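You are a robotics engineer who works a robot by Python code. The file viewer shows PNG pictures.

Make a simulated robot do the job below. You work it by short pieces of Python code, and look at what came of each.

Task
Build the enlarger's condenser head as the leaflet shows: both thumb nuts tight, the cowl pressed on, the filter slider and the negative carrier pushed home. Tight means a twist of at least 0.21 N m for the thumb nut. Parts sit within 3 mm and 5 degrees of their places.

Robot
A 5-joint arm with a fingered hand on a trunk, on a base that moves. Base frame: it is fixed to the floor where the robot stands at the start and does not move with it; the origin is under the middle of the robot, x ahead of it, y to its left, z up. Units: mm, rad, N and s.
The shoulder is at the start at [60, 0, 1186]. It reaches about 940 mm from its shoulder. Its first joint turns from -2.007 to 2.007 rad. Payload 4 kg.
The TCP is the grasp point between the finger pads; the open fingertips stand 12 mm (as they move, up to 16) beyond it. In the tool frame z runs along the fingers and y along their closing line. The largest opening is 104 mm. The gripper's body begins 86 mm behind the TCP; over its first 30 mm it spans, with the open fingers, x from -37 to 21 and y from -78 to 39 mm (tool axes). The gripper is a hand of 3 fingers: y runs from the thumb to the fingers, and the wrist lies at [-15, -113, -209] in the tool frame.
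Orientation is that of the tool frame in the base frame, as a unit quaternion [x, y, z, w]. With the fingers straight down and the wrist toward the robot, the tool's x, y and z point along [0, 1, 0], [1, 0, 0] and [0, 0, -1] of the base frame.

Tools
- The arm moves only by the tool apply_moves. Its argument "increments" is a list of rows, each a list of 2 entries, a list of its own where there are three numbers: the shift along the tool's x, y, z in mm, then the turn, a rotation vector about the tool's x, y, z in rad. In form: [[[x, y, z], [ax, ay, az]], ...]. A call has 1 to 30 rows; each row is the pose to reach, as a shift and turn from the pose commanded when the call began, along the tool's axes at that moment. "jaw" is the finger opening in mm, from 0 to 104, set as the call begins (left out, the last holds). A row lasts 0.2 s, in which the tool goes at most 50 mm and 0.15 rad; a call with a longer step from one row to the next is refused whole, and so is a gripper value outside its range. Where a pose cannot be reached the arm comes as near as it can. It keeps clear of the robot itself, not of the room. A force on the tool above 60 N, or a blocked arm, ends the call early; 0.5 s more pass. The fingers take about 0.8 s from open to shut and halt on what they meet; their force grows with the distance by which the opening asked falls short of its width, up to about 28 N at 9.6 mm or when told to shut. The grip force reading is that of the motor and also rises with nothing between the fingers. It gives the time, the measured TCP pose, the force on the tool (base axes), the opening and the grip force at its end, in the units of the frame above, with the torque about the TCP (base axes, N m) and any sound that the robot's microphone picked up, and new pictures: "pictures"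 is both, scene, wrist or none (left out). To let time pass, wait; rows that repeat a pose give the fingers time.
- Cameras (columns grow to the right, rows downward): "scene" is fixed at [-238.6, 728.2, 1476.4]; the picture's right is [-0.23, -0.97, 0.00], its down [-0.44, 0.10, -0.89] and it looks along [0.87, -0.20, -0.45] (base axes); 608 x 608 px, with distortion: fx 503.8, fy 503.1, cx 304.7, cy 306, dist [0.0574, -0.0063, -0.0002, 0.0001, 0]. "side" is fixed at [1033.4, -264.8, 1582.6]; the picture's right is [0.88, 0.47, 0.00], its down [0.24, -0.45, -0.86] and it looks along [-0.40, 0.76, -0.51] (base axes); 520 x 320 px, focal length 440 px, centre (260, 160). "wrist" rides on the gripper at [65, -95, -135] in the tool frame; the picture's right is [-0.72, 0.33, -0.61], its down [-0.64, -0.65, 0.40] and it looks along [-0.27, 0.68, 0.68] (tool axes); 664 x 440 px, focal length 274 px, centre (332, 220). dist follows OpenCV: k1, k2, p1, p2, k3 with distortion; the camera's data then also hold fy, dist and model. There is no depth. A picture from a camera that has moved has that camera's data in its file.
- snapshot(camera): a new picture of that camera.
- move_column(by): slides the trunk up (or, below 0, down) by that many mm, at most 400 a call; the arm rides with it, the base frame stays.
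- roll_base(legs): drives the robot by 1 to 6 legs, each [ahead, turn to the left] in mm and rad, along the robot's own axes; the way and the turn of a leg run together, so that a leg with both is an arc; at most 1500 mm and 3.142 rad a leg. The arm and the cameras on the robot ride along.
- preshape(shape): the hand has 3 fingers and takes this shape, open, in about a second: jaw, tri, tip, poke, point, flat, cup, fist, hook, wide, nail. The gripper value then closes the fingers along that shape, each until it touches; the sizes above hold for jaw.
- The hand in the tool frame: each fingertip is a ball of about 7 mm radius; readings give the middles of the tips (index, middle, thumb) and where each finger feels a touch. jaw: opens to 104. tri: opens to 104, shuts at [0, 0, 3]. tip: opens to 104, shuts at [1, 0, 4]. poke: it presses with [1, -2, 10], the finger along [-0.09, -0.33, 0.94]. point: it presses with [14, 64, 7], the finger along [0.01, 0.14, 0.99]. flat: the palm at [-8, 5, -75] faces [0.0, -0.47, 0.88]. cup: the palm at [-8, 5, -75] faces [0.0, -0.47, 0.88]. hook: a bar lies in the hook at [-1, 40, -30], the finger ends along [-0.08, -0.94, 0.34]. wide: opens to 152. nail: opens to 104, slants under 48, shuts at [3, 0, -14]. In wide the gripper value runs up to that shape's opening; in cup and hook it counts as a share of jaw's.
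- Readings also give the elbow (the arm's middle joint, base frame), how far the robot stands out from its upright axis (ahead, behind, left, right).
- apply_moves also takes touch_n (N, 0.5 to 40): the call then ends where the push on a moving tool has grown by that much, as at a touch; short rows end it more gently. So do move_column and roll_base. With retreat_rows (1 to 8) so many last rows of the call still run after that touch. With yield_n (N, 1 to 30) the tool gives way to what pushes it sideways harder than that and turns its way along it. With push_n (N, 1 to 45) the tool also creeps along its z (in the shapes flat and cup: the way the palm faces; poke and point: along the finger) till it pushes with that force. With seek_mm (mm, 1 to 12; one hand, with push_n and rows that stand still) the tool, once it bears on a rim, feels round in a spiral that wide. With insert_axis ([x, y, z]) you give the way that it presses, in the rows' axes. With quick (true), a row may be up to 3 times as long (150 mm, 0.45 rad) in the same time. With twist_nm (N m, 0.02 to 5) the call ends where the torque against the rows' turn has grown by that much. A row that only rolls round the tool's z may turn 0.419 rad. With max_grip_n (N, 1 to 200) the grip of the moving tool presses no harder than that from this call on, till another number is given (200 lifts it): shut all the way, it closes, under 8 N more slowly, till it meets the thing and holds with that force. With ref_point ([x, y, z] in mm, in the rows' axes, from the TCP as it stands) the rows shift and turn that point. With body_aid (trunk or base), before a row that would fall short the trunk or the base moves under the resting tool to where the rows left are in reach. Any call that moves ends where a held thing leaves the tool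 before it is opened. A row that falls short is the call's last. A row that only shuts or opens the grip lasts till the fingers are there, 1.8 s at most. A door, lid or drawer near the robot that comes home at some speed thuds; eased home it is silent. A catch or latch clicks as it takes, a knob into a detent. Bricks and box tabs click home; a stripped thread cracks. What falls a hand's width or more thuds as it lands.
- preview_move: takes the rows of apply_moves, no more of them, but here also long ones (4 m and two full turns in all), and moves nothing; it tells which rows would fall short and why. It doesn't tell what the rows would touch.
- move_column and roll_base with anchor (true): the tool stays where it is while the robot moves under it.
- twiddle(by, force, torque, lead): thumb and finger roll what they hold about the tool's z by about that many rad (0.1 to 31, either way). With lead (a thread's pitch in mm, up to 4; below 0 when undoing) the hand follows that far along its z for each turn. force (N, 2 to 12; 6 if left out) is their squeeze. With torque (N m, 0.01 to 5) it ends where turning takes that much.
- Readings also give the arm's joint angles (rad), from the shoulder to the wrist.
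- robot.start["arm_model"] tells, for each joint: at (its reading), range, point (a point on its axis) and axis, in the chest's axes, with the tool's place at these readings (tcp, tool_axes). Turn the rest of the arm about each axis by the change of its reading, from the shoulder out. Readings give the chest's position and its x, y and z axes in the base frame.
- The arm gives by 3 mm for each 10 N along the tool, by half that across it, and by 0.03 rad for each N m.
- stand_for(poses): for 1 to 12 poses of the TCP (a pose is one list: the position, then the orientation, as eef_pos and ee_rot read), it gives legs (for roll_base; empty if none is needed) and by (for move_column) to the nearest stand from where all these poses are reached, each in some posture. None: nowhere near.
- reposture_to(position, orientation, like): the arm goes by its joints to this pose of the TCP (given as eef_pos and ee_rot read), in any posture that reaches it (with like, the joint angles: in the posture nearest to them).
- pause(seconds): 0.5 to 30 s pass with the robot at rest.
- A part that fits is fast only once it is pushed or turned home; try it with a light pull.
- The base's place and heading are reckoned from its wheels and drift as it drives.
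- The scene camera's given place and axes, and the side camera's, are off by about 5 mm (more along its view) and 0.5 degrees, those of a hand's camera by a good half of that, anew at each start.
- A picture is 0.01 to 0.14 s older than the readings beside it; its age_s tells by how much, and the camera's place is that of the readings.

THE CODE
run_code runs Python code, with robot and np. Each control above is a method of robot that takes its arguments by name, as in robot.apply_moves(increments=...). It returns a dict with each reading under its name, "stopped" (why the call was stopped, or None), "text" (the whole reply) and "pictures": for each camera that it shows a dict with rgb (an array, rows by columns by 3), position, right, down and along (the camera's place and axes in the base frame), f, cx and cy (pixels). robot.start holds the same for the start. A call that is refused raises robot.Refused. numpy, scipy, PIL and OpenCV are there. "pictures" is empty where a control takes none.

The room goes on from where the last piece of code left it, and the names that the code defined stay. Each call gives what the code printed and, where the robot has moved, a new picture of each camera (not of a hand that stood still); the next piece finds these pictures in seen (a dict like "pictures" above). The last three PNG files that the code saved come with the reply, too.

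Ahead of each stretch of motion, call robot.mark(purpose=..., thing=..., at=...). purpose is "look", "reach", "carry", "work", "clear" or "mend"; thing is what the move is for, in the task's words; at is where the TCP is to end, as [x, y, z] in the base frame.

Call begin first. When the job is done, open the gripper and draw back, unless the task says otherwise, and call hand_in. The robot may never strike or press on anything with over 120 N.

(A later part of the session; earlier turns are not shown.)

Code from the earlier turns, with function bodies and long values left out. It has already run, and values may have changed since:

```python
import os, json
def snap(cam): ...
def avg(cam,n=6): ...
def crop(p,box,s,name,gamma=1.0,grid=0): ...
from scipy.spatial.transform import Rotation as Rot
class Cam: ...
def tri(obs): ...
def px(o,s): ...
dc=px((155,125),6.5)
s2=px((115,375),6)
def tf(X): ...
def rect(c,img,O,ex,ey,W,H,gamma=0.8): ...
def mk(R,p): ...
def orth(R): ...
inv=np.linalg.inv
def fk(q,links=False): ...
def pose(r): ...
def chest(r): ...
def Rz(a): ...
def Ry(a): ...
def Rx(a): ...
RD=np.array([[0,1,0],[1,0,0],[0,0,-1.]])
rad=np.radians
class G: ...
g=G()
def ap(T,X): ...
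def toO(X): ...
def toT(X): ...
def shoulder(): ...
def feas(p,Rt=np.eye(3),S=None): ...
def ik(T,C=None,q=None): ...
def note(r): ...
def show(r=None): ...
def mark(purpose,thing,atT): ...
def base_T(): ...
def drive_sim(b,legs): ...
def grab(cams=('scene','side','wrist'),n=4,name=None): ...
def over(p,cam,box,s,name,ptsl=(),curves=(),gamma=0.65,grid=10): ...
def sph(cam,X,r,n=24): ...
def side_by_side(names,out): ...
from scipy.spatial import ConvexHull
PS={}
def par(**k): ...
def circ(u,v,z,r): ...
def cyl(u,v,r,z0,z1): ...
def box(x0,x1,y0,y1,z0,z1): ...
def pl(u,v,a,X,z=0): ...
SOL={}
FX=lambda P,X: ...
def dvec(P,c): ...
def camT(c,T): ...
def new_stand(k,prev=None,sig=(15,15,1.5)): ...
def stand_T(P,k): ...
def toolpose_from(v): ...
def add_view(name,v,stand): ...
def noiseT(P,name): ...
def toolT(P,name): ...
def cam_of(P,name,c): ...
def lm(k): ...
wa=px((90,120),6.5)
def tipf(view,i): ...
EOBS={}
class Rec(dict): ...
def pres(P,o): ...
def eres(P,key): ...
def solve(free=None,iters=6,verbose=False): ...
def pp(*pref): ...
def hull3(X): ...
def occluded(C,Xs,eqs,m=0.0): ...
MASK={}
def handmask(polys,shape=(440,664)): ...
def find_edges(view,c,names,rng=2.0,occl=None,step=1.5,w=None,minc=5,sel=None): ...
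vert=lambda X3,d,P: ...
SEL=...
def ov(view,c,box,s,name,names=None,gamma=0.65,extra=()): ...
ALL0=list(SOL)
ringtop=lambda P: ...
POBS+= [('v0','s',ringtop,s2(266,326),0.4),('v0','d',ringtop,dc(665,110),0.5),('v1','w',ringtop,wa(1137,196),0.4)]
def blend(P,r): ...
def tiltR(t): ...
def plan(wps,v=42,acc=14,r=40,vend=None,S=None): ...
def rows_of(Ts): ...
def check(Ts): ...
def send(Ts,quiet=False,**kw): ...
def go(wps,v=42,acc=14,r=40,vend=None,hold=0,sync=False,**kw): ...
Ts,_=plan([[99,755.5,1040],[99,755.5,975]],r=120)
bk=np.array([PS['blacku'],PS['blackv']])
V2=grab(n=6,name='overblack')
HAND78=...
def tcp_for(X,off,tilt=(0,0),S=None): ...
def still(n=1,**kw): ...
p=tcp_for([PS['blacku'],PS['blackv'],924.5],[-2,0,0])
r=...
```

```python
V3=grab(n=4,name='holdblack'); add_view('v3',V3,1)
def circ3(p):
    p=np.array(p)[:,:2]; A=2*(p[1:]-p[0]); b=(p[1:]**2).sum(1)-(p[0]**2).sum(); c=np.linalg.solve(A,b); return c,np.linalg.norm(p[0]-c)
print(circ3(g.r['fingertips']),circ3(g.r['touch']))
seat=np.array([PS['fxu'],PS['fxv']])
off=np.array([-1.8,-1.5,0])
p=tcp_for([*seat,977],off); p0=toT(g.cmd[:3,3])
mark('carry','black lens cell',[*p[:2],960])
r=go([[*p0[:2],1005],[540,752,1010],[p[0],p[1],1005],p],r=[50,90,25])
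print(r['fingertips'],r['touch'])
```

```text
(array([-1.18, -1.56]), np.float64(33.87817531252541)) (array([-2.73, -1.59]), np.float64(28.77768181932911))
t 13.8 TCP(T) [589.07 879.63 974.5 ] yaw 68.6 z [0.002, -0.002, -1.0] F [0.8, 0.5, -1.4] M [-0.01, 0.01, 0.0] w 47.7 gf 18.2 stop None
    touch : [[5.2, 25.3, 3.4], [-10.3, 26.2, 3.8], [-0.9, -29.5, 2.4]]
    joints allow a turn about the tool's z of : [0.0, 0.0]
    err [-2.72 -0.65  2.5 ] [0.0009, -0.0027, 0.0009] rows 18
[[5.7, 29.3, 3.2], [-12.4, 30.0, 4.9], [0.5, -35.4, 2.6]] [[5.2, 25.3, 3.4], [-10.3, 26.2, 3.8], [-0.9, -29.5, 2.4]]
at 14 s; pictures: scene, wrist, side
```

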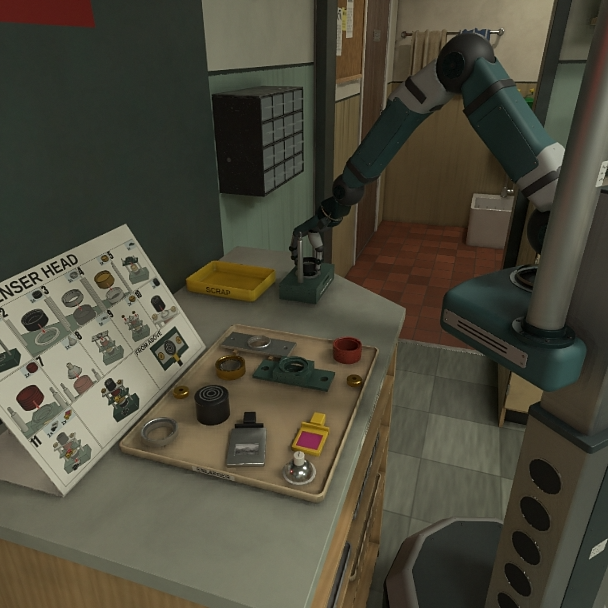

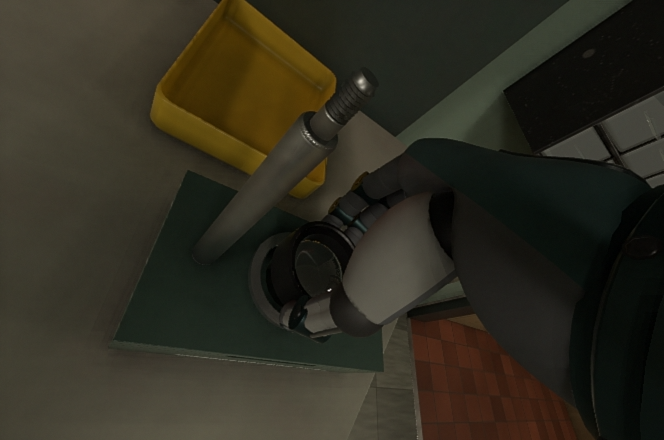

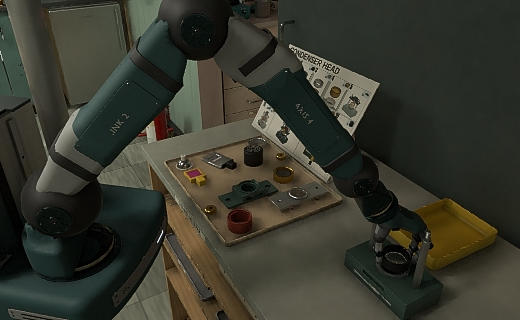

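```python
V4=grab(n=6,name='blackover'); add_view('v4',V4,1)
HAND50=handmask([[(664,175),(600,165),(500,145),(420,133),(400,148),(358,170),(326,203),(318,222),(345,234),(353,245),(337,277),(322,290),(295,294),(276,308),(277,328),(295,338),(325,345),(345,340),(370,332),(455,280),(480,325),(530,375),(590,440),(664,440)]])
MASK['v3','w']=HAND50; MASK['v4','w']=HAND50
def held(name,view,shape,init=(0,0,0),sig=(3,3,3,3,3),yaw=(0,0.01)):
    """shape(P): points in a part frame with z up, x forward (tool y); held in the tool at parameters name+x.."""
    if name+'x' not in PS:
        par(**{name+'x':(init[0],sig[0]),name+'y':(init[1],sig[1]),name+'z':(init[2],sig[2]),name+'rx':(0,sig[3]),name+'ry':(0,sig[4]),name+'rz':yaw})
    key=name+'@'+view
    SOL[key]=lambda P:ap(toolT(P,view)@inhand(P,name),shape(P)); return key
HB={}
def inhand(P,name):
    return mk(HB.get(name,RD.T)@Rot.from_rotvec(rad([P[name+'rx'],P[name+'ry'],P[name+'rz']])).as_matrix(),[P[name+'x'],P[name+'y'],P[name+'z']])
kb=held('hb','v4',lambda P:cyl(0,0,P['blackr'],0,P['blackt']-P['blackb']),(-2,-2,14))
FXS=['fx','postA','postB','studA','studB','seat']
ov('v4','w',(100,50,400,390),4,'a.png',FXS+[kb],gamma=0.45)
ov('v4','d',(340,205,450,320),10,'b.png',FXS+[kb],gamma=0.5)
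ov('v4','s',(270,215,345,310),12,'c.png',FXS+[kb],gamma=0.5)
```

```text
at 14 s; pictures: a.png, b.png, c.png
```

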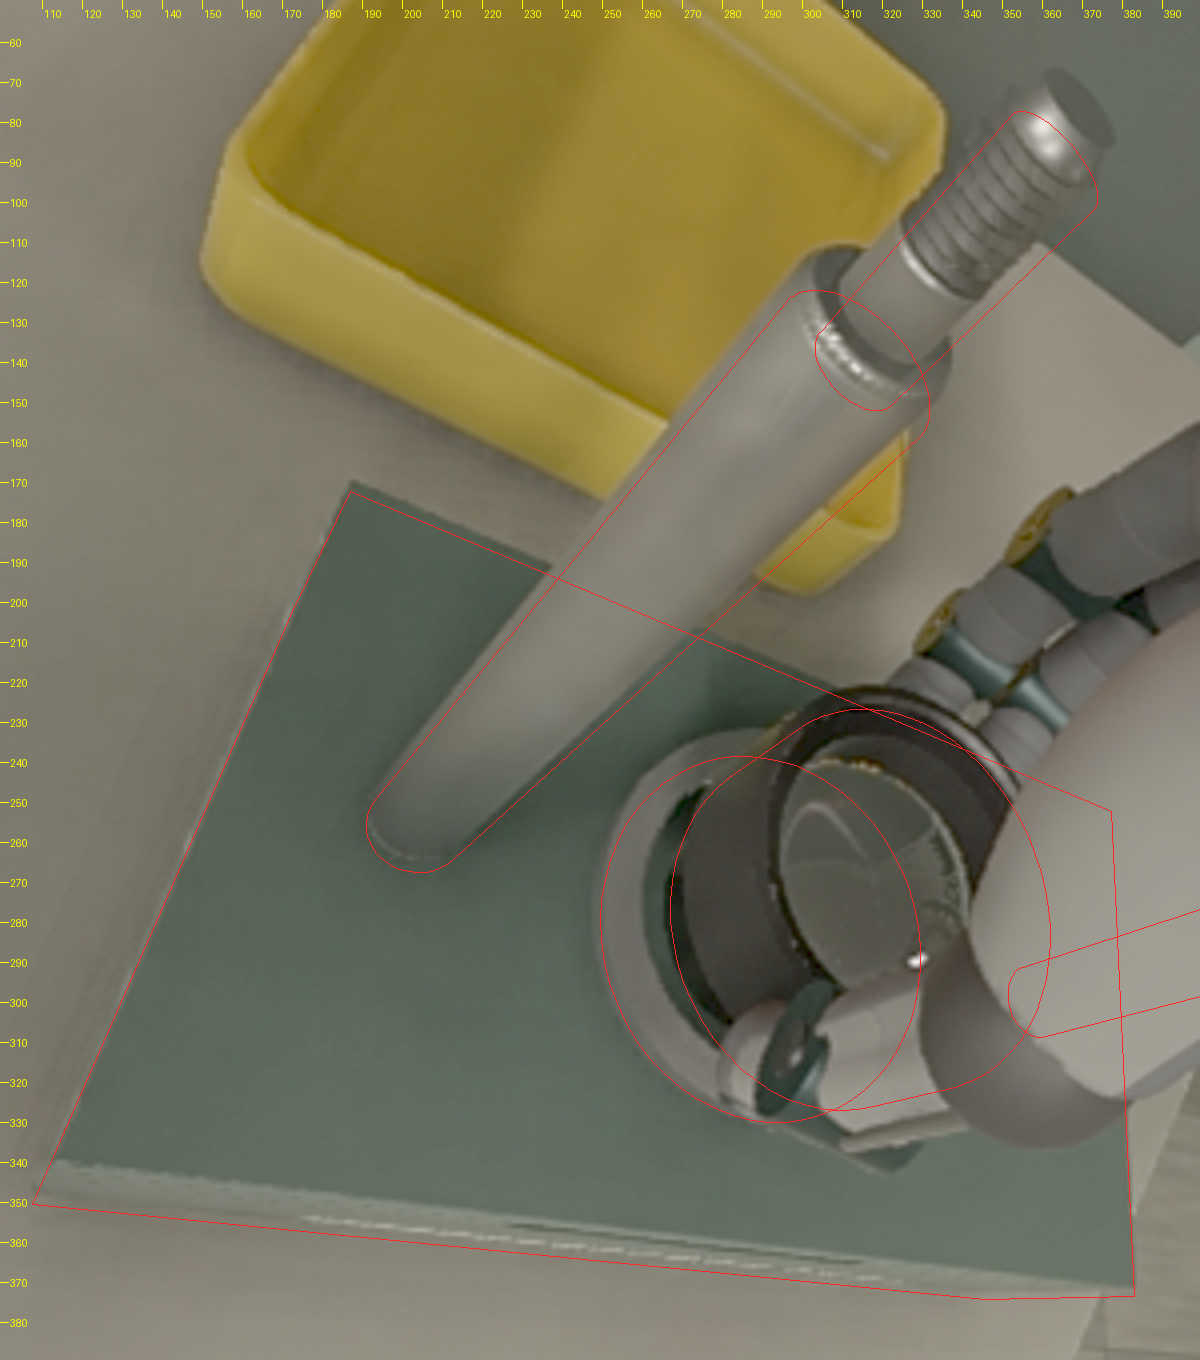

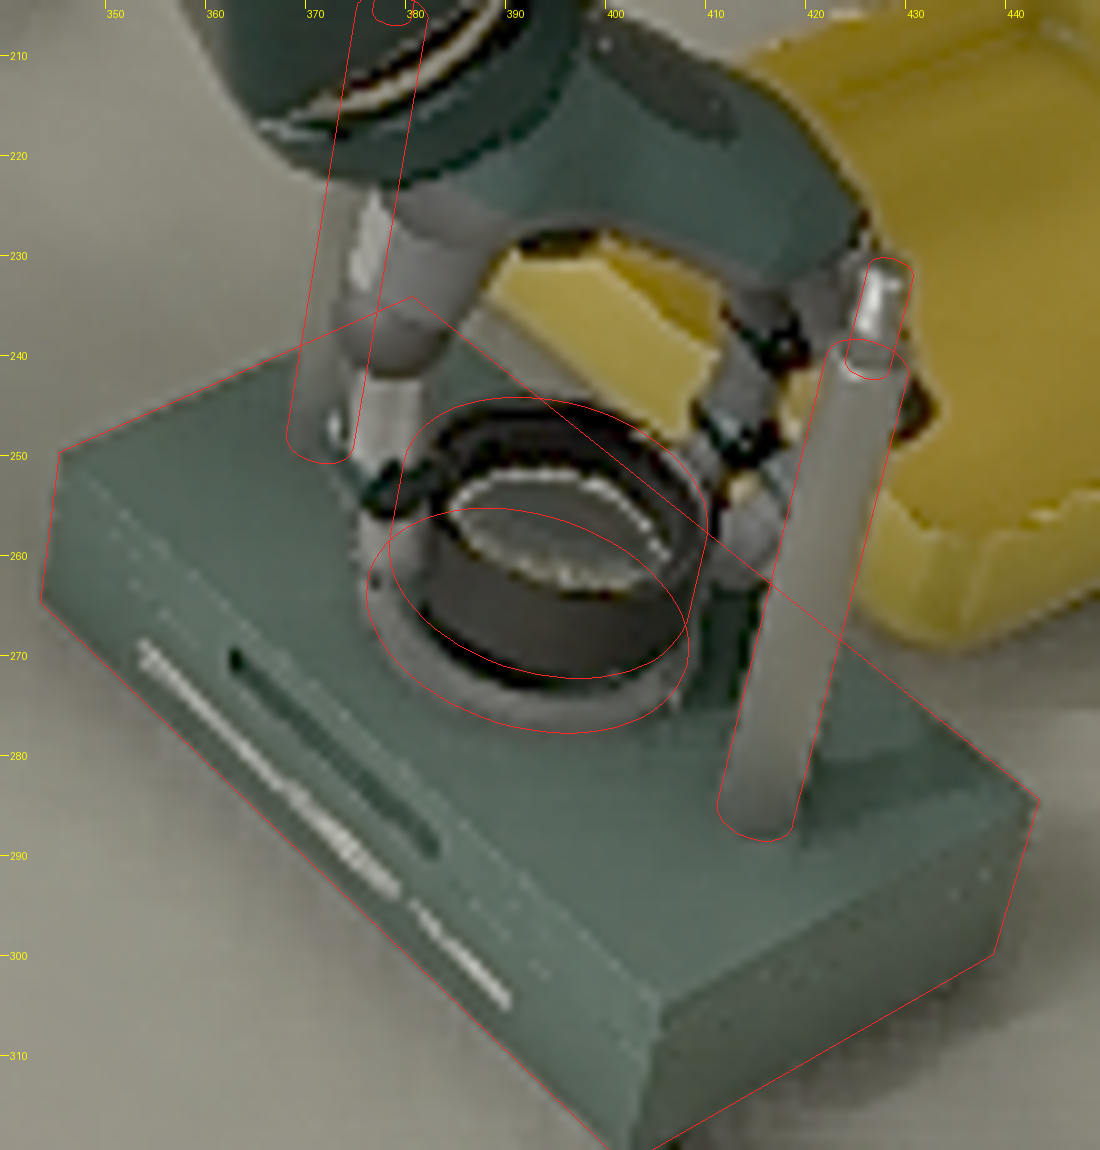

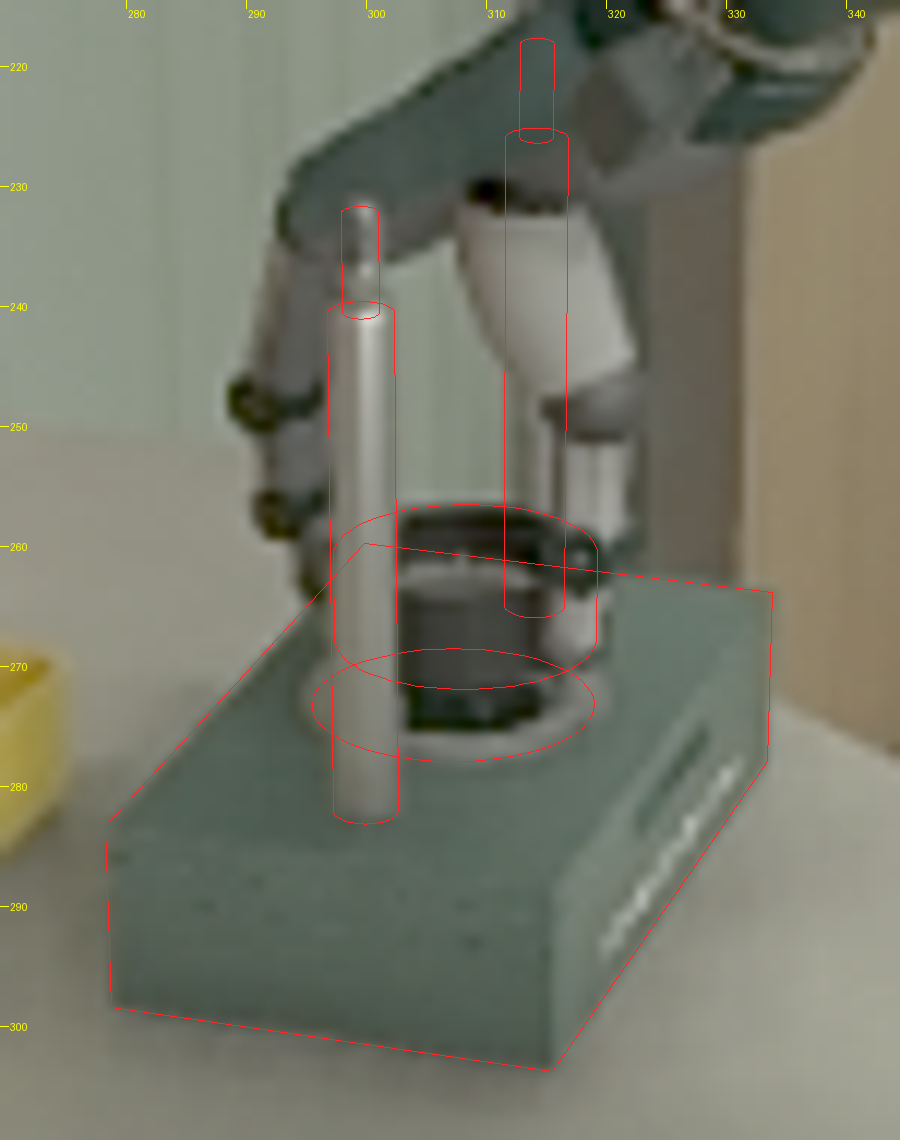

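```python
wc=px((100,50),4)
POBS+=[('v4','w',lambda P:FX(P,np.array([[-P['pd'],0,P['studz']]]))[0],wc(1080,110),1.0),
       ('v4','w',lambda P:FX(P,np.array([[-P['fxl'],P['fxw'],P['fxz']]]))[0],wc(351,479),0.5),
       ('v4','w',lambda P:FX(P,np.array([[-P['fxl'],-P['fxw'],P['fxz']]]))[0],wc(52,1160),0.7),
       ('v4','w',lambda P:FX(P,np.array([[P['fxl'],-P['fxw'],P['fxz']]]))[0],wc(1133,1285),0.7),
       ('v4','w',lambda P:FX(P,np.array([[-P['pd'],0,P['postz']]]))[0],wc(879,318),1.5)]
par(seatr=(33.5,1),studr=(4,.5))
SEL['studA']=SEL['studB']=lambda X3,d,P:(np.abs(d[:,2])>3)&(X3[:,2]<P['studz']-4)
solve(iters=5)
MASK['v4','d']=handmask([[(340,200),(400,200),(430,225),(436,250),(420,268),(408,266),(408,248),(400,232),(391,232),(384,246),(384,265),(372,265),(370,235),(352,215)]],(320,520))
MASK['v4','s']=handmask([[(286,225),(340,210),(340,235),(324,240),(324,272),(312,272),(312,250),(305,238),(298,240),(298,268),(286,266)]],(608,608))
MASK['v3','w']=HAND50
for it in range(5):
    rg=4 if it<2 else 1.5
    find_edges('v4','w',['fx','postA','studA','seat',kb],rng=rg,minc=3)
    find_edges('v4','d',[kb],rng=rg/2,occl=['postA','postB'],minc=3); find_edges('v4','s',[kb],rng=rg/2,occl=['postA','postB'],minc=3)
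    for view,c in [('v0','s'),('v0','d')]: find_edges(view,c,FXS,rng=1.0)
    find_edges('v3','w',['lamp','neck','fiwin','brwing','plate'],rng=rg,occl=ALL0)
    solve(iters=3)
for n in ['o1','w','s','d','black','fx','seat','post','stud','pd','hb']: pp(n)
print({k:round(PS[k],2) for k in PS if k.startswith('nv')})
ov('v4','w',(100,50,400,390),4,'a.png',FXS+[kb],gamma=0.45)
ov('v4','d',(340,205,450,320),10,'b.png',FXS+[kb],gamma=0.5)
Tp=toolT(PS,'v4')@inhand(PS,'hb'); print(Tp)
```

```text
o1u=1.74(0.90)  o1v=2.16(0.85)  o1a=-0.07(0.10)
w0=1.16(0.50)  w1=5.99(0.65)  w2=3.55(0.42)  w3=-0.00(0.07)  w4=0.28(0.06)  w5=0.23(0.07)
studr=3.93(0.03)  studz=1079.94(0.47)  seatr=33.18(0.14)  seatz=945.26(0.50)  s0=1.04(1.24)  s1=-1.04(0.81)  s2=2.66(1.26)  s3=-0.04(0.05)  s4=0.03(0.09)  s5=-0.24(0.07)
d0=2.87(1.98)  d1=-0.04(1.45)  d2=0.15(1.44)  d3=-0.07(0.07)  d4=0.19(0.10)  d5=0.02(0.07)
blacku=99.56(0.89)  blackv=754.98(0.73)  blackr=28.93(0.12)  blackh=21.00(5.00)  blackb=908.46(0.46)  blackt=928.66(0.47)
fxu=587.40(1.10)  fxv=879.81(1.24)  fxa=0.20(0.12)  fxl=84.47(0.15)  fxw=49.95(0.11)  fxz=945.10(0.45)
seatr=33.18(0.14)  seatz=945.26(0.50)
postr=7.03(0.03)  postz=1059.33(0.66)
studr=3.93(0.03)  studz=1079.94(0.47)
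pd=60.21(0.10)
hbx=-1.12(0.65)  hby=-1.31(0.68)  hbz=14.95(0.66)  hbrx=3.13(0.93)  hbry=-4.63(0.80)  hbrz=-0.00(0.01)
{'nv0_0': np.float64(-0.06), 'nv0_1': np.float64(0.05), 'nv0_2': np.float64(0.03), 'nv0_3': np.float64(-0.01), 'nv0_4': np.float64(0.05), 'nv0_5': np.float64(0.0), 'nv1_0': np.float64(-0.1), 'nv1_1': np.float64(-0.27), 'nv1_2': np.float64(0.1), 'nv1_3': np.float64(0.04), 'nv1_4': np.float64(-0.1), 'nv1_5': np.float64(0.05), 'nv2_0': np.float64(-0.48), 'nv2_1': np.float64(0.49), 'nv2_2': np.float64(0.24), 'nv2_3': np.float64(-0.05), 'nv2_4': np.float64(0.05), 'nv2_5': np.float64(0.02), 'nv3_0': np.float64(0.7), 'nv3_1': np.float64(-0.21), 'nv3_2': np.float64(0.01), 'nv3_3': np.float64(0.0), 'nv3_4': np.float64(-0.03), 'nv3_5': np.float64(-0.02), 'nv4_0': np.float64(-0.11), 'nv4_1': np.float64(-0.02), 'nv4_2': np.float64(-0.59), 'nv4_3': np.float64(0.07), 'nv4_4': np.float64(0.01), 'nv4_5': np.float64(0.01)}
[[  0.37  -0.93   0.02 589.2 ]
 [  0.93   0.36  -0.09 877.84]
 [  0.08   0.05   1.   958.96]
 [  0.     0.     0.     1.  ]]
at 14 s; pictures: a.png, b.png
```

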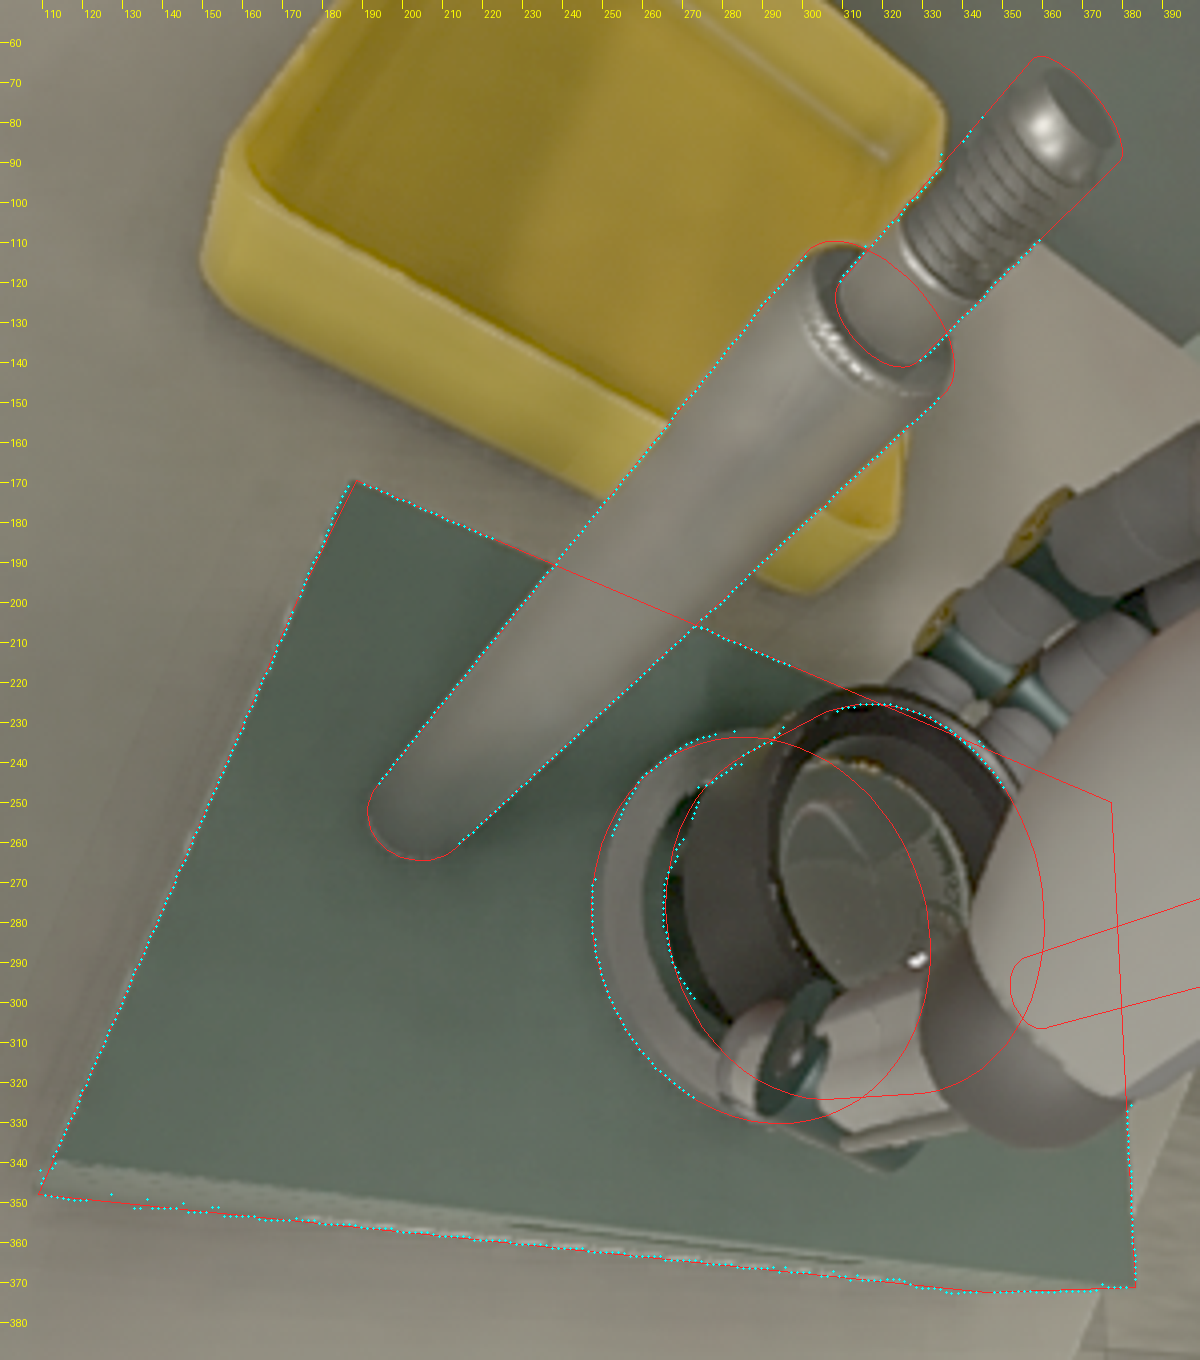

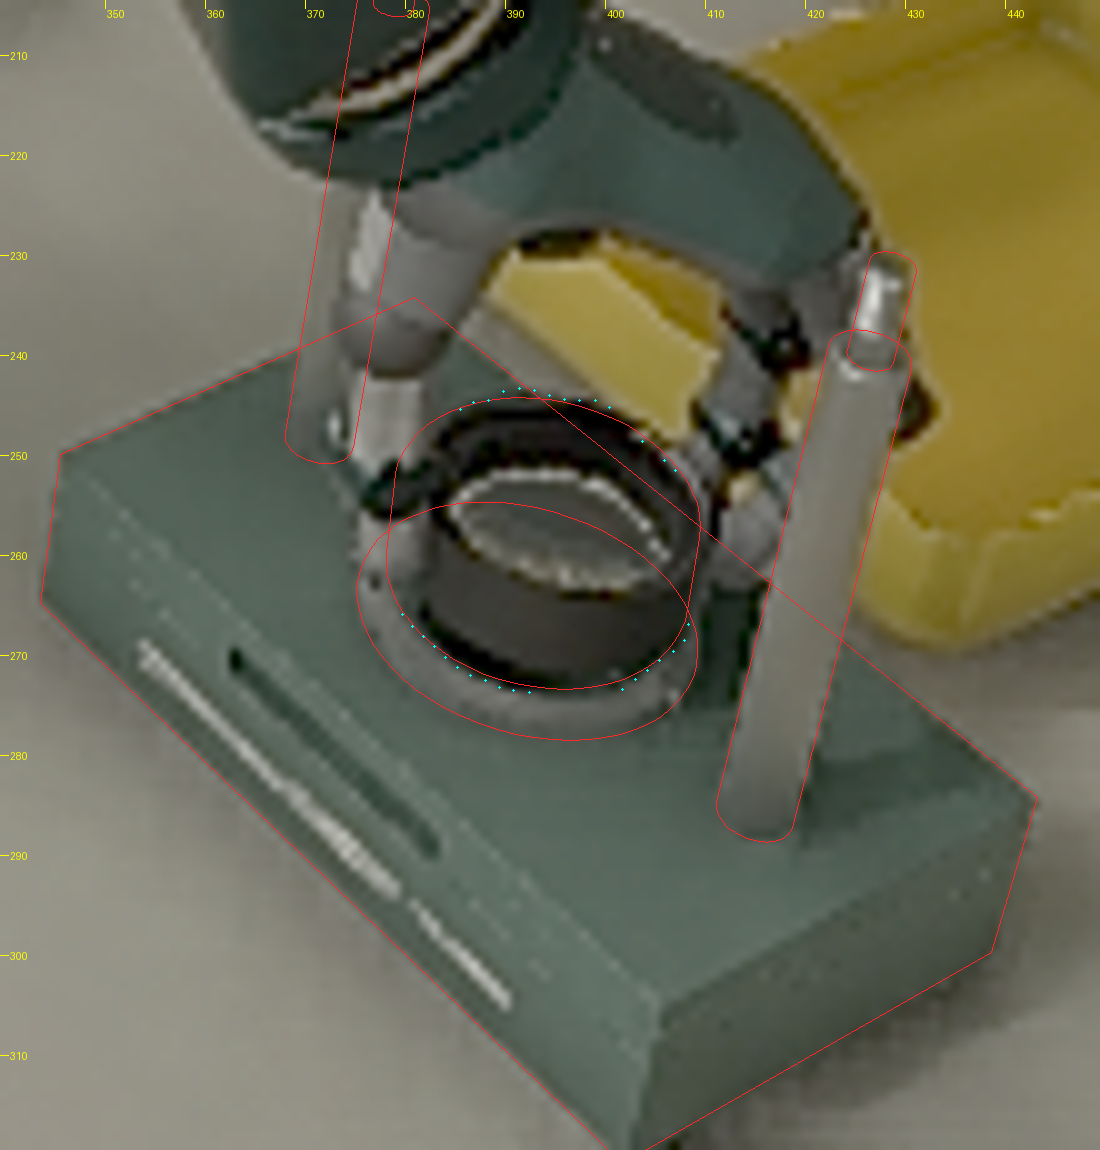

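```python
def manual_edges(view,c,n,E,w=2.):
    cam=cam_of(PS,view,c); uv=cam.proj(SOL[n](PS)); hv=ConvexHull(uv).vertices; I=hv; J=np.roll(hv,-1); E=np.array(E,float); ii=[];jj=[]
    for e in E:
        a=uv[I]; t=uv[J]-a; f=np.clip(((e-a)*t).sum(1)/(t*t).sum(1),0,1); k=np.linalg.norm(a+f[:,None]*t-e,axis=1).argmin(); ii.append(I[k]); jj.append(J[k])
    EOBS[view,c,n]=dict(e=E,i=np.array(ii),j=np.array(jj),w=w)
PS['hbrx']=PS['hbry']=0; PS['hbx']=-2; PS['hby']=0; PS['hbz']=12
EOBS.pop(('v4','s',kb),None); dd_=px((340,205),10)
for it in range(5):
    manual_edges('v4','w',kb,[wc(*x) for x in [(683,930),(690,860),(712,805),(705,1005),(690,970),(760,745),(800,708),(870,683),(930,694),(990,740),(1018,778)]])
    manual_edges('v4','d',kb,[dd_(*x) for x in [(430,620),(480,660),(560,677),(640,665),(680,630),(500,392),(560,390),(620,412)]])
    solve(free=lambda n:n.startswith('hb'),iters=4)
pp('hb'); print(toolT(PS,'v4')@inhand(PS,'hb'))
k3=held('hb','v3',lambda P:cyl(0,0,P['blackr'],0,P['blackt']-P['blackb']))
ov('v4','w',(240,200,380,350),6,'/tmp/1.png',['seat',kb],gamma=0.4)
ov('v3','w',(240,200,380,350),6,'/tmp/2.png',['black',k3],gamma=0.4)
side_by_side(['/tmp/1.png','/tmp/2.png'],'a.png'); os.remove('/tmp/1.png'); os.remove('/tmp/2.png')
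ov('v4','d',(360,225,430,295),12,'b.png',FXS+[kb],gamma=0.5)
print(inv(toolT(PS,'v3'))@np.array([PS['blacku'],PS['blackv'],PS['blackb'],1]))
```

```text
hbx=-1.66(0.34)  hby=-0.41(0.59)  hbz=12.03(0.57)  hbrx=0.74(1.65)  hbry=-2.82(1.35)  hbrz=0.00(0.01)
[[  0.37  -0.93  -0.01 590.03]
 [  0.93   0.37  -0.05 878.49]
 [  0.05   0.01   1.   961.88]
 [  0.     0.     0.     1.  ]]
[-1.47  0.59 14.55  1.  ]
at 14 s; pictures: a.png, b.png
```

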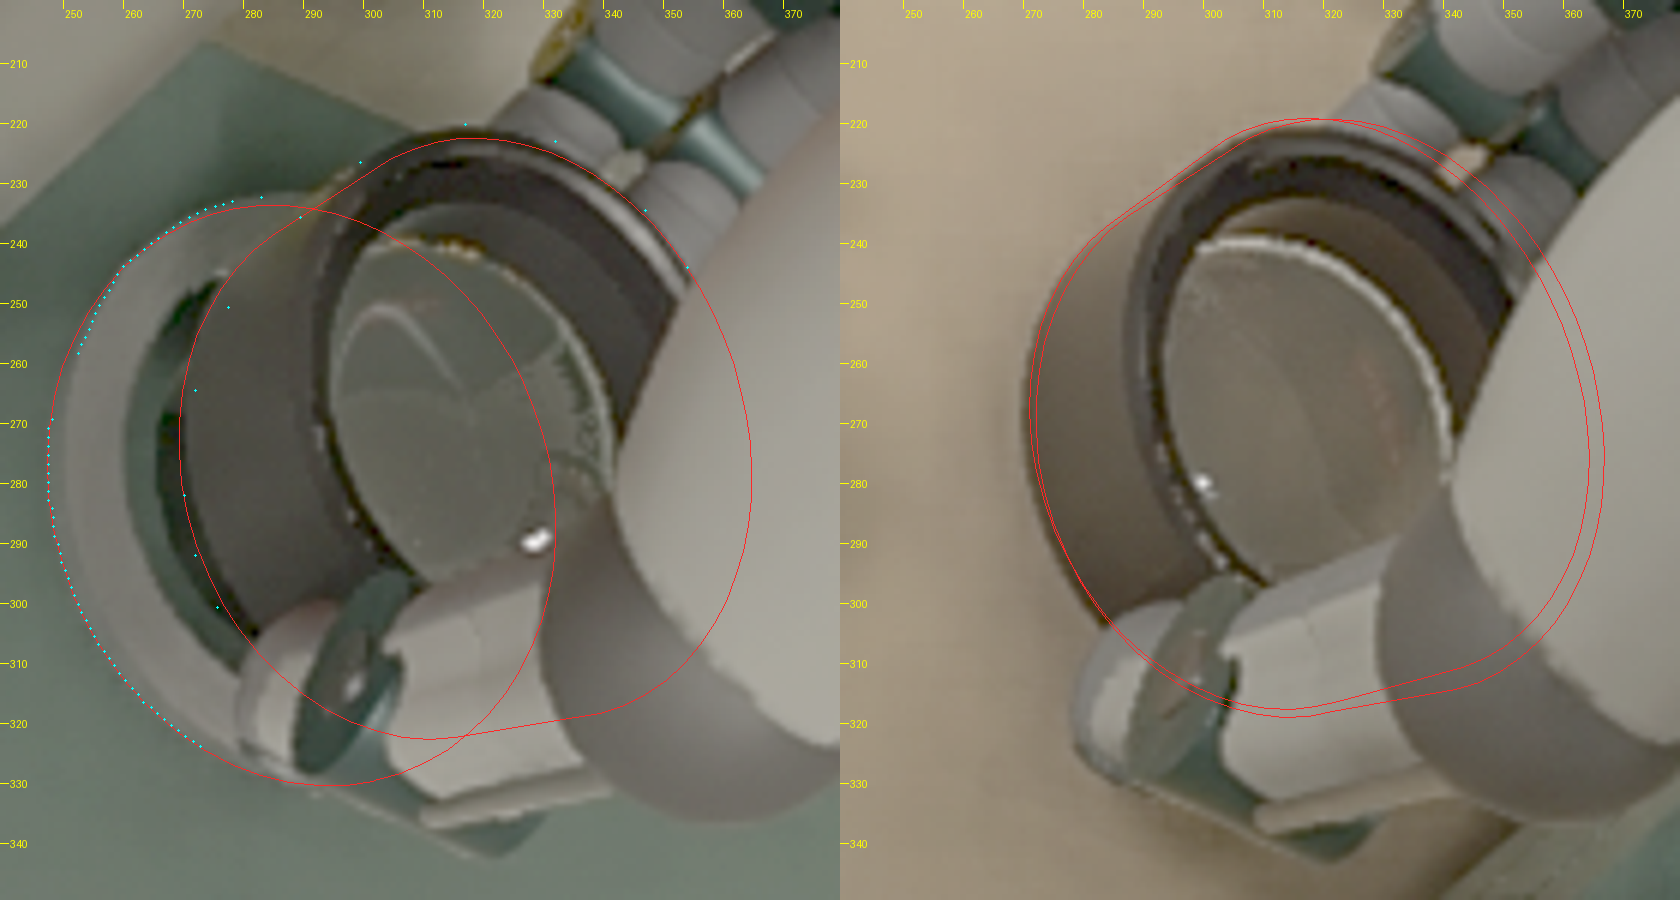

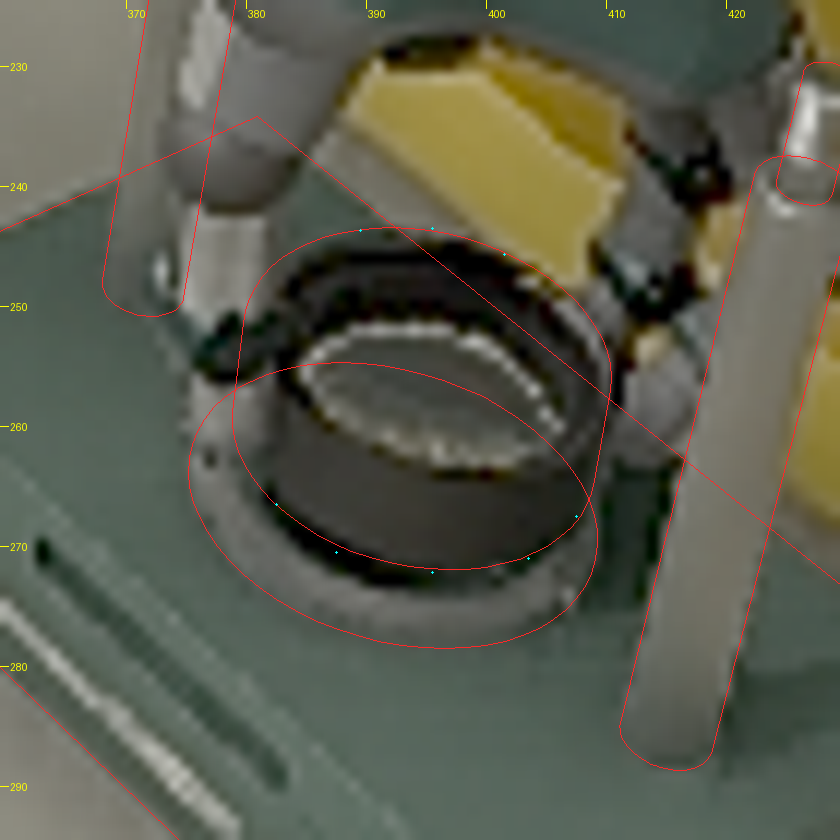

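```python
for k in list(EOBS):
    if k[2].startswith('hb@'): EOBS.pop(k)
g.T_TO=stand_T(PS,g.stand); seat=np.array([PS['fxu'],PS['fxv']])
def cmdT(): return toT(g.cmd[:3,3])
def measT(): return toT(g.r['eef_pos'])
off=np.array([-1.8,-0.6,0]); cur=(toolT(PS,'v4')@np.r_[off,1])[:3]; d=seat-cur[:2]; print(d)
p=cmdT()+[d[0],d[1],0]
r=go([p-[0,0,5],p-[0,0,22]],v=4,acc=4,r=2,touch_n=4)
print(r['text'])
```

```text
[-2.67  1.53]
t 15.4 TCP(T) [586.41 882.5  964.4 ] yaw 69.1 z [0.002, -0.002, -1.0] F [-1.0, -0.9, 0.2] M [0.02, 0.01, 0.0] w 47.2 gf 18.1 stop stopped in row 6: the force on the tool changed by as much as was asked; the commanded pose now lies on the row's line, as far along as the tool got
    touch : [[5.0, 25.5, 2.9], [-9.8, 24.7, 3.9], [0.4, -30.8, 3.3]]
    joints allow a turn about the tool's z of : [0.0, 0.0]
    stopped in row 6 : the force on the tool changed by as much as was asked; the commanded pose now lies on the row's line, as far along as the tool got
    err [-2.56  0.77 -9.4 ] [0.0009, -0.0027, -0.0029] rows 7
time_s: 15.4
eef_pos: [961.5, 438.2, 964.4]
ee_rot: [0.445, 0.896, -0.001, 0.001]
ft_force: [-1.0, -0.9, 0.2]
torque: [0.02, 0.01, 0.0]
gripper_width: 47.2
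grip_force: 18.1
shape: jaw
fingertips: [[5.9, 28.8, 3.5], [-11.8, 28.7, 4.6], [0.9, -35.7, 3.5]]
touch: [[5.0, 25.5, 2.9], [-9.8, 24.7, 3.9], [0.4, -30.8, 3.3]]
joint angles: [-0.365, 0.623, 0.0, 1.89, 0.0, -0.017, -0.007]
elbow: [686.3, 215.9, 1439.7]
joints allow a turn about the tool's z of: [0.0, 0.0]
trunk travel left (down, up): [-699.0, 291.0]
robot x, y, heading: [447.9, 61.0, 0.274]
stands out: [664.0, 286.0, 326.0, 326.0]
chest position: [446.2, 61.1, 1185.3]
chest axes: [[0.9621, 0.2728, 0.0], [-0.2728, 0.9621, -0.0001], [0.0, 0.0001, 1.0]]
stopped in row 6: the force on the tool changed by as much as was asked; the commanded pose now lies on the row's line, as far along as the tool got
at 15 s; pictures: scene, wrist, side
```

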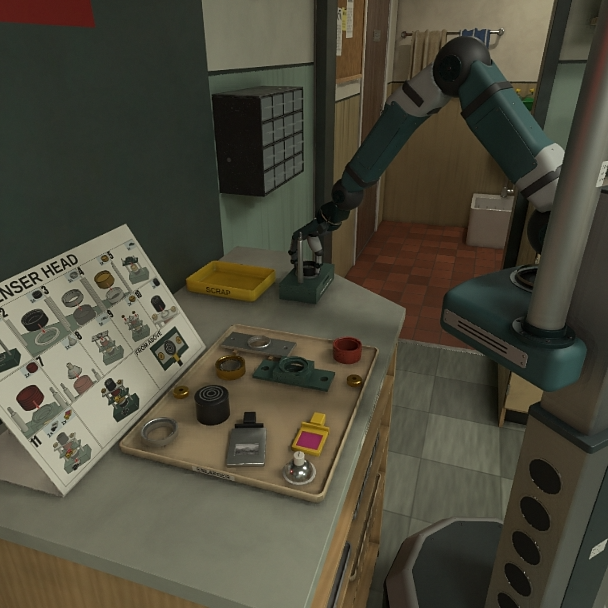

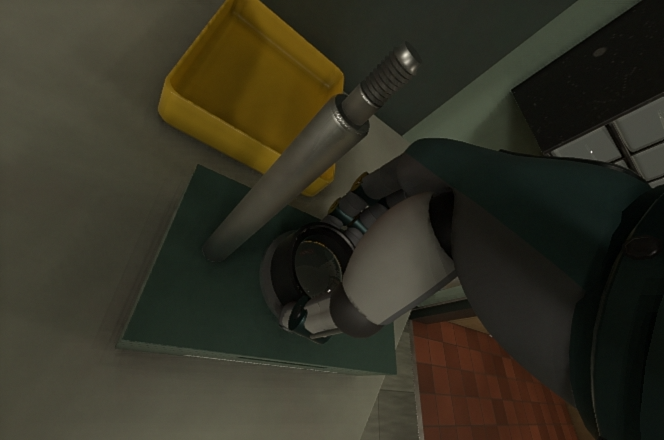

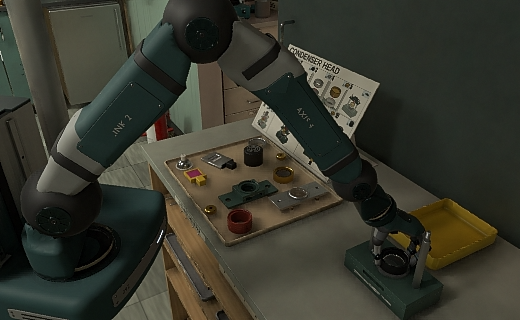

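```python
V5=grab(n=6,name='blacktouch'); add_view('v5',V5,1); MASK['v5','w']=HAND50
par(hbx=(-1.8,.4),hby=(-0.6,.4),hbz=(14,.5),hbrx=(0,.5),hbry=(0,.5))
k5=held('hb','v5',lambda P:cyl(0,0,28.5,0,20))
SEL['seat']=lambda X3,d,P:X3[:,2]<-1
for k in list(EOBS):
    if k[2]=='seat' and k[1]=='w': EOBS.pop(k)
for it in range(3):
    find_edges('v5','w',['fx','postA','studA'],rng=2 if it<1 else 1.2,minc=3,occl=['fx','postA','studA',k5]); solve(iters=2)
for n in ['o1','w','fx','post','stud','pd']: pp(n)
print({k:round(PS[k],2) for k in PS if k.startswith('nv5')})
print(toolT(PS,'v5')@inhand(PS,'hb'))
ov('v5','w',(240,200,380,350),8,'a.png',['seat',k5],gamma=0.4)
ov('v5','d',(360,235,430,295),14,'b.png',FXS+[k5],gamma=0.5)
ov('v5','s',(285,245,335,290),18,'c.png',FXS+[k5],gamma=0.5)
```

```text
o1u=1.84(0.89)  o1v=2.27(0.84)  o1a=-0.06(0.10)
w0=1.23(0.49)  w1=5.99(0.65)  w2=3.52(0.42)  w3=-0.03(0.07)  w4=0.29(0.06)  w5=0.21(0.06)
fxu=587.25(1.09)  fxv=879.80(1.24)  fxa=0.08(0.12)  fxl=84.28(0.15)  fxw=49.81(0.11)  fxz=945.17(0.46)
postr=7.03(0.02)  postz=1059.02(0.66)
studr=3.94(0.02)  studz=1079.60(0.47)
pd=60.36(0.10)
{'nv5_0': np.float64(0.13), 'nv5_1': np.float64(0.04), 'nv5_2': np.float64(0.3), 'nv5_3': np.float64(0.12), 'nv5_4': np.float64(0.13), 'nv5_5': np.float64(0.17)}
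[[  0.35  -0.94   0.   587.89]
 [  0.94   0.35   0.   881.56]
 [ -0.     0.     1.   950.7 ]
 [  0.     0.     0.     1.  ]]
at 15 s; pictures: a.png, b.png, c.png
```

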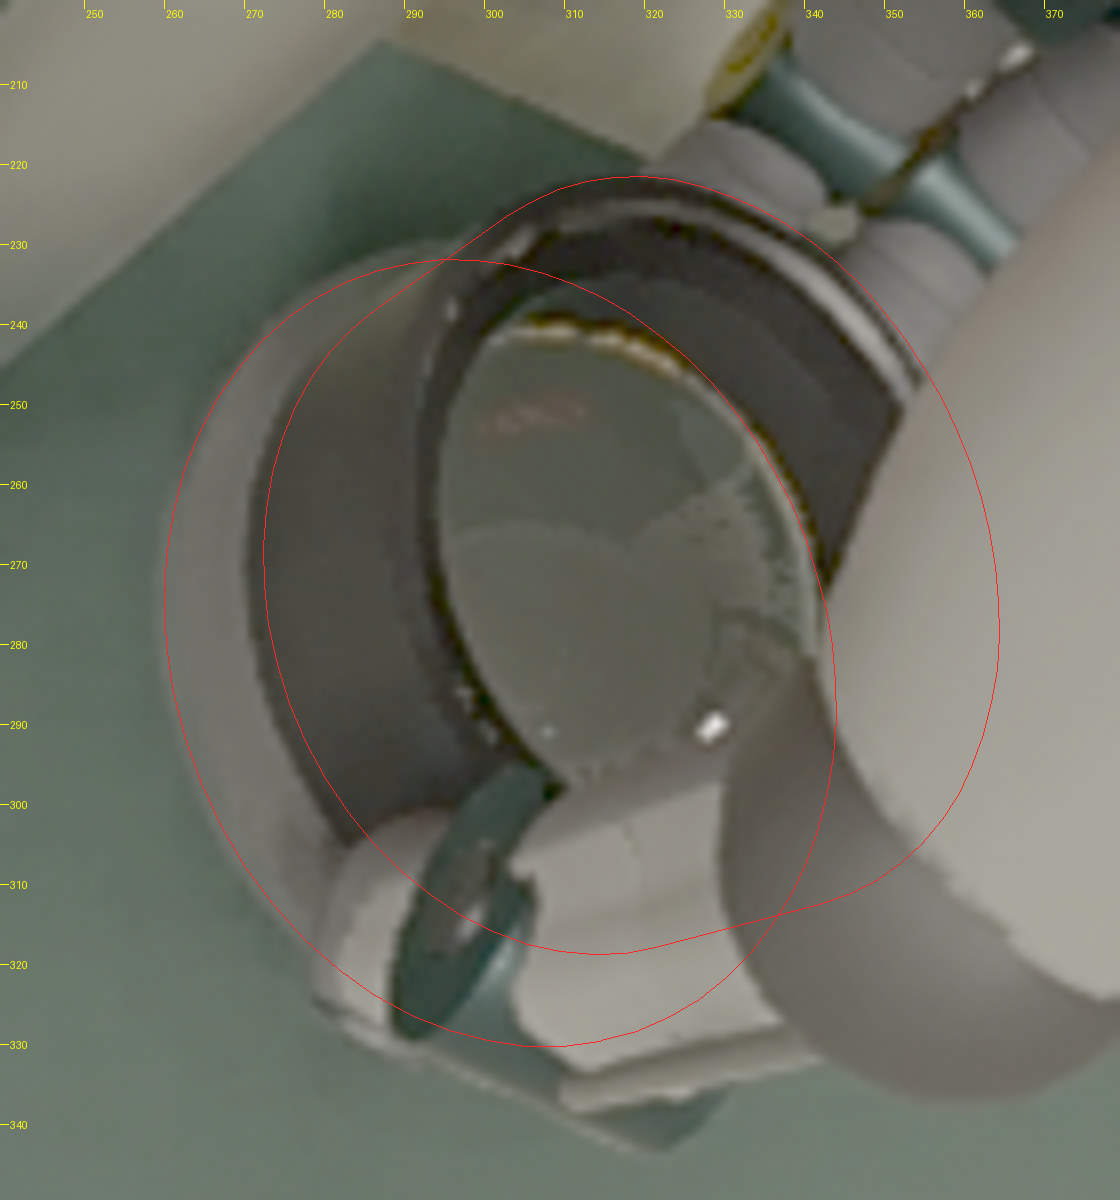

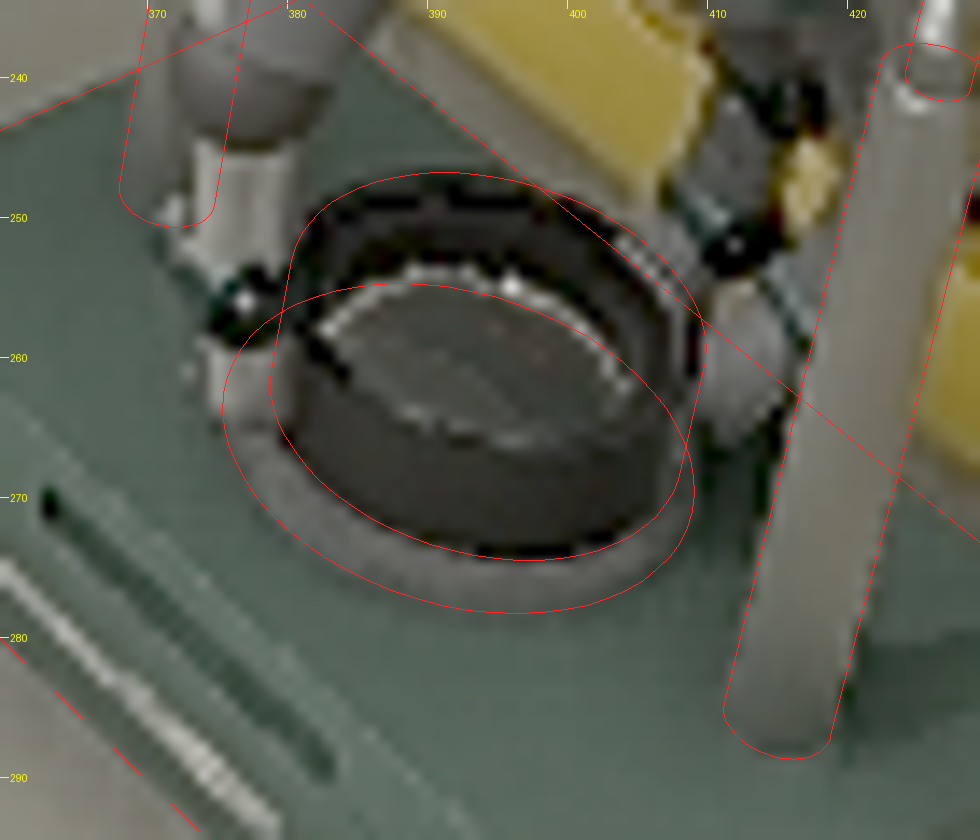

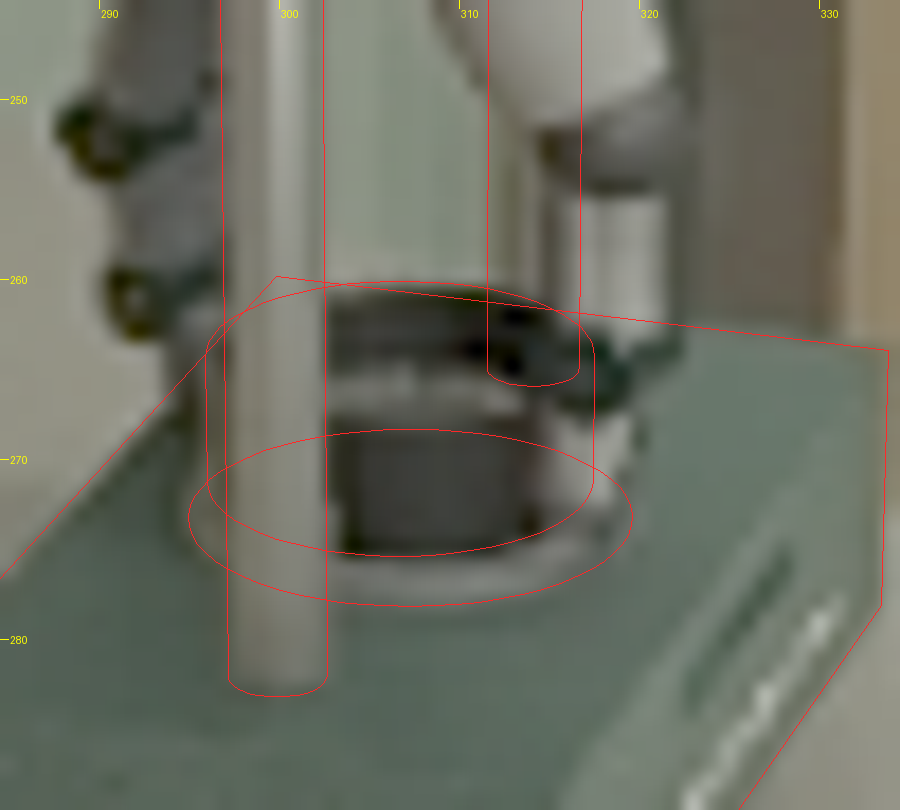

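```python
g.T_TO=stand_T(PS,g.stand); seat=np.array([PS['fxu'],PS['fxv']])
def rel(dT,n=1,**kw):
    """straight shift (table frame) from the commanded pose in n rows, yaw following the arm"""
    p=cmdT(); F0=feas(toO(p),tiltR(g.tilt)); Ts=[]
    pts_=[np.array(dT,float)*(i+1)/n for i in range(n)] if np.ndim(dT)==1 else dT
    for d in pts_:
        F=feas(toO(p+np.array(d,float)),tiltR(g.tilt)); Ts.append(mk(F[:3,:3]@F0[:3,:3].T@g.cmd[:3,:3],F[:3,3]))
    return send(Ts,**kw)
r=rel([[-0.5,-1.6,0]]*6,push_n=8)
print(r['text'])
```

```text
t 16.7 TCP(T) [585.11 881.44 962.3 ] yaw 68.9 z [0.004, 0.002, -1.0] F [-0.7, -0.3, 5.5] M [-0.01, -0.03, 0.08] w 47.2 gf 17.8 stop None
    mean force : [-0.64, -1.05, 4.19]
    touch : [[4.5, 24.8, 4.1], [-8.9, 25.5, 3.6], [-0.8, -31.6, 3.3]]
    joints allow a turn about the tool's z of : [0.0, 0.0]
    err [0.82 0.08 2.1 ] [-0.0045, -0.0, 0.0025] rows 6
time_s: 16.7
eef_pos: [959.8, 437.8, 962.3]
ee_rot: [0.446, 0.895, 0.001, 0.002]
ft_force: [-0.7, -0.3, 5.5]
mean force: [-0.64, -1.05, 4.19]
torque: [-0.01, -0.03, 0.08]
gripper_width: 47.2
grip_force: 17.8
shape: jaw
fingertips: [[5.9, 28.8, 3.5], [-10.0, 29.3, 3.8], [-0.9, -35.6, 3.0]]
touch: [[4.5, 24.8, 4.1], [-8.9, 25.5, 3.6], [-0.8, -31.6, 3.3]]
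joint angles: [-0.365, 0.63, 0.0, 1.892, 0.0, -0.028, -0.005]
elbow: [689.8, 217.2, 1436.2]
joints allow a turn about the tool's z of: [0.0, 0.0]
trunk travel left (down, up): [-699.0, 291.0]
robot x, y, heading: [447.9, 61.0, 0.274]
stands out: [663.0, 286.0, 326.0, 326.0]
chest position: [445.7, 60.7, 1185.4]
chest axes: [[0.962, 0.2729, 0.0006], [-0.2729, 0.962, 0.0001], [-0.0005, -0.0003, 1.0]]
at 17 s; pictures: scene, wrist, side
```

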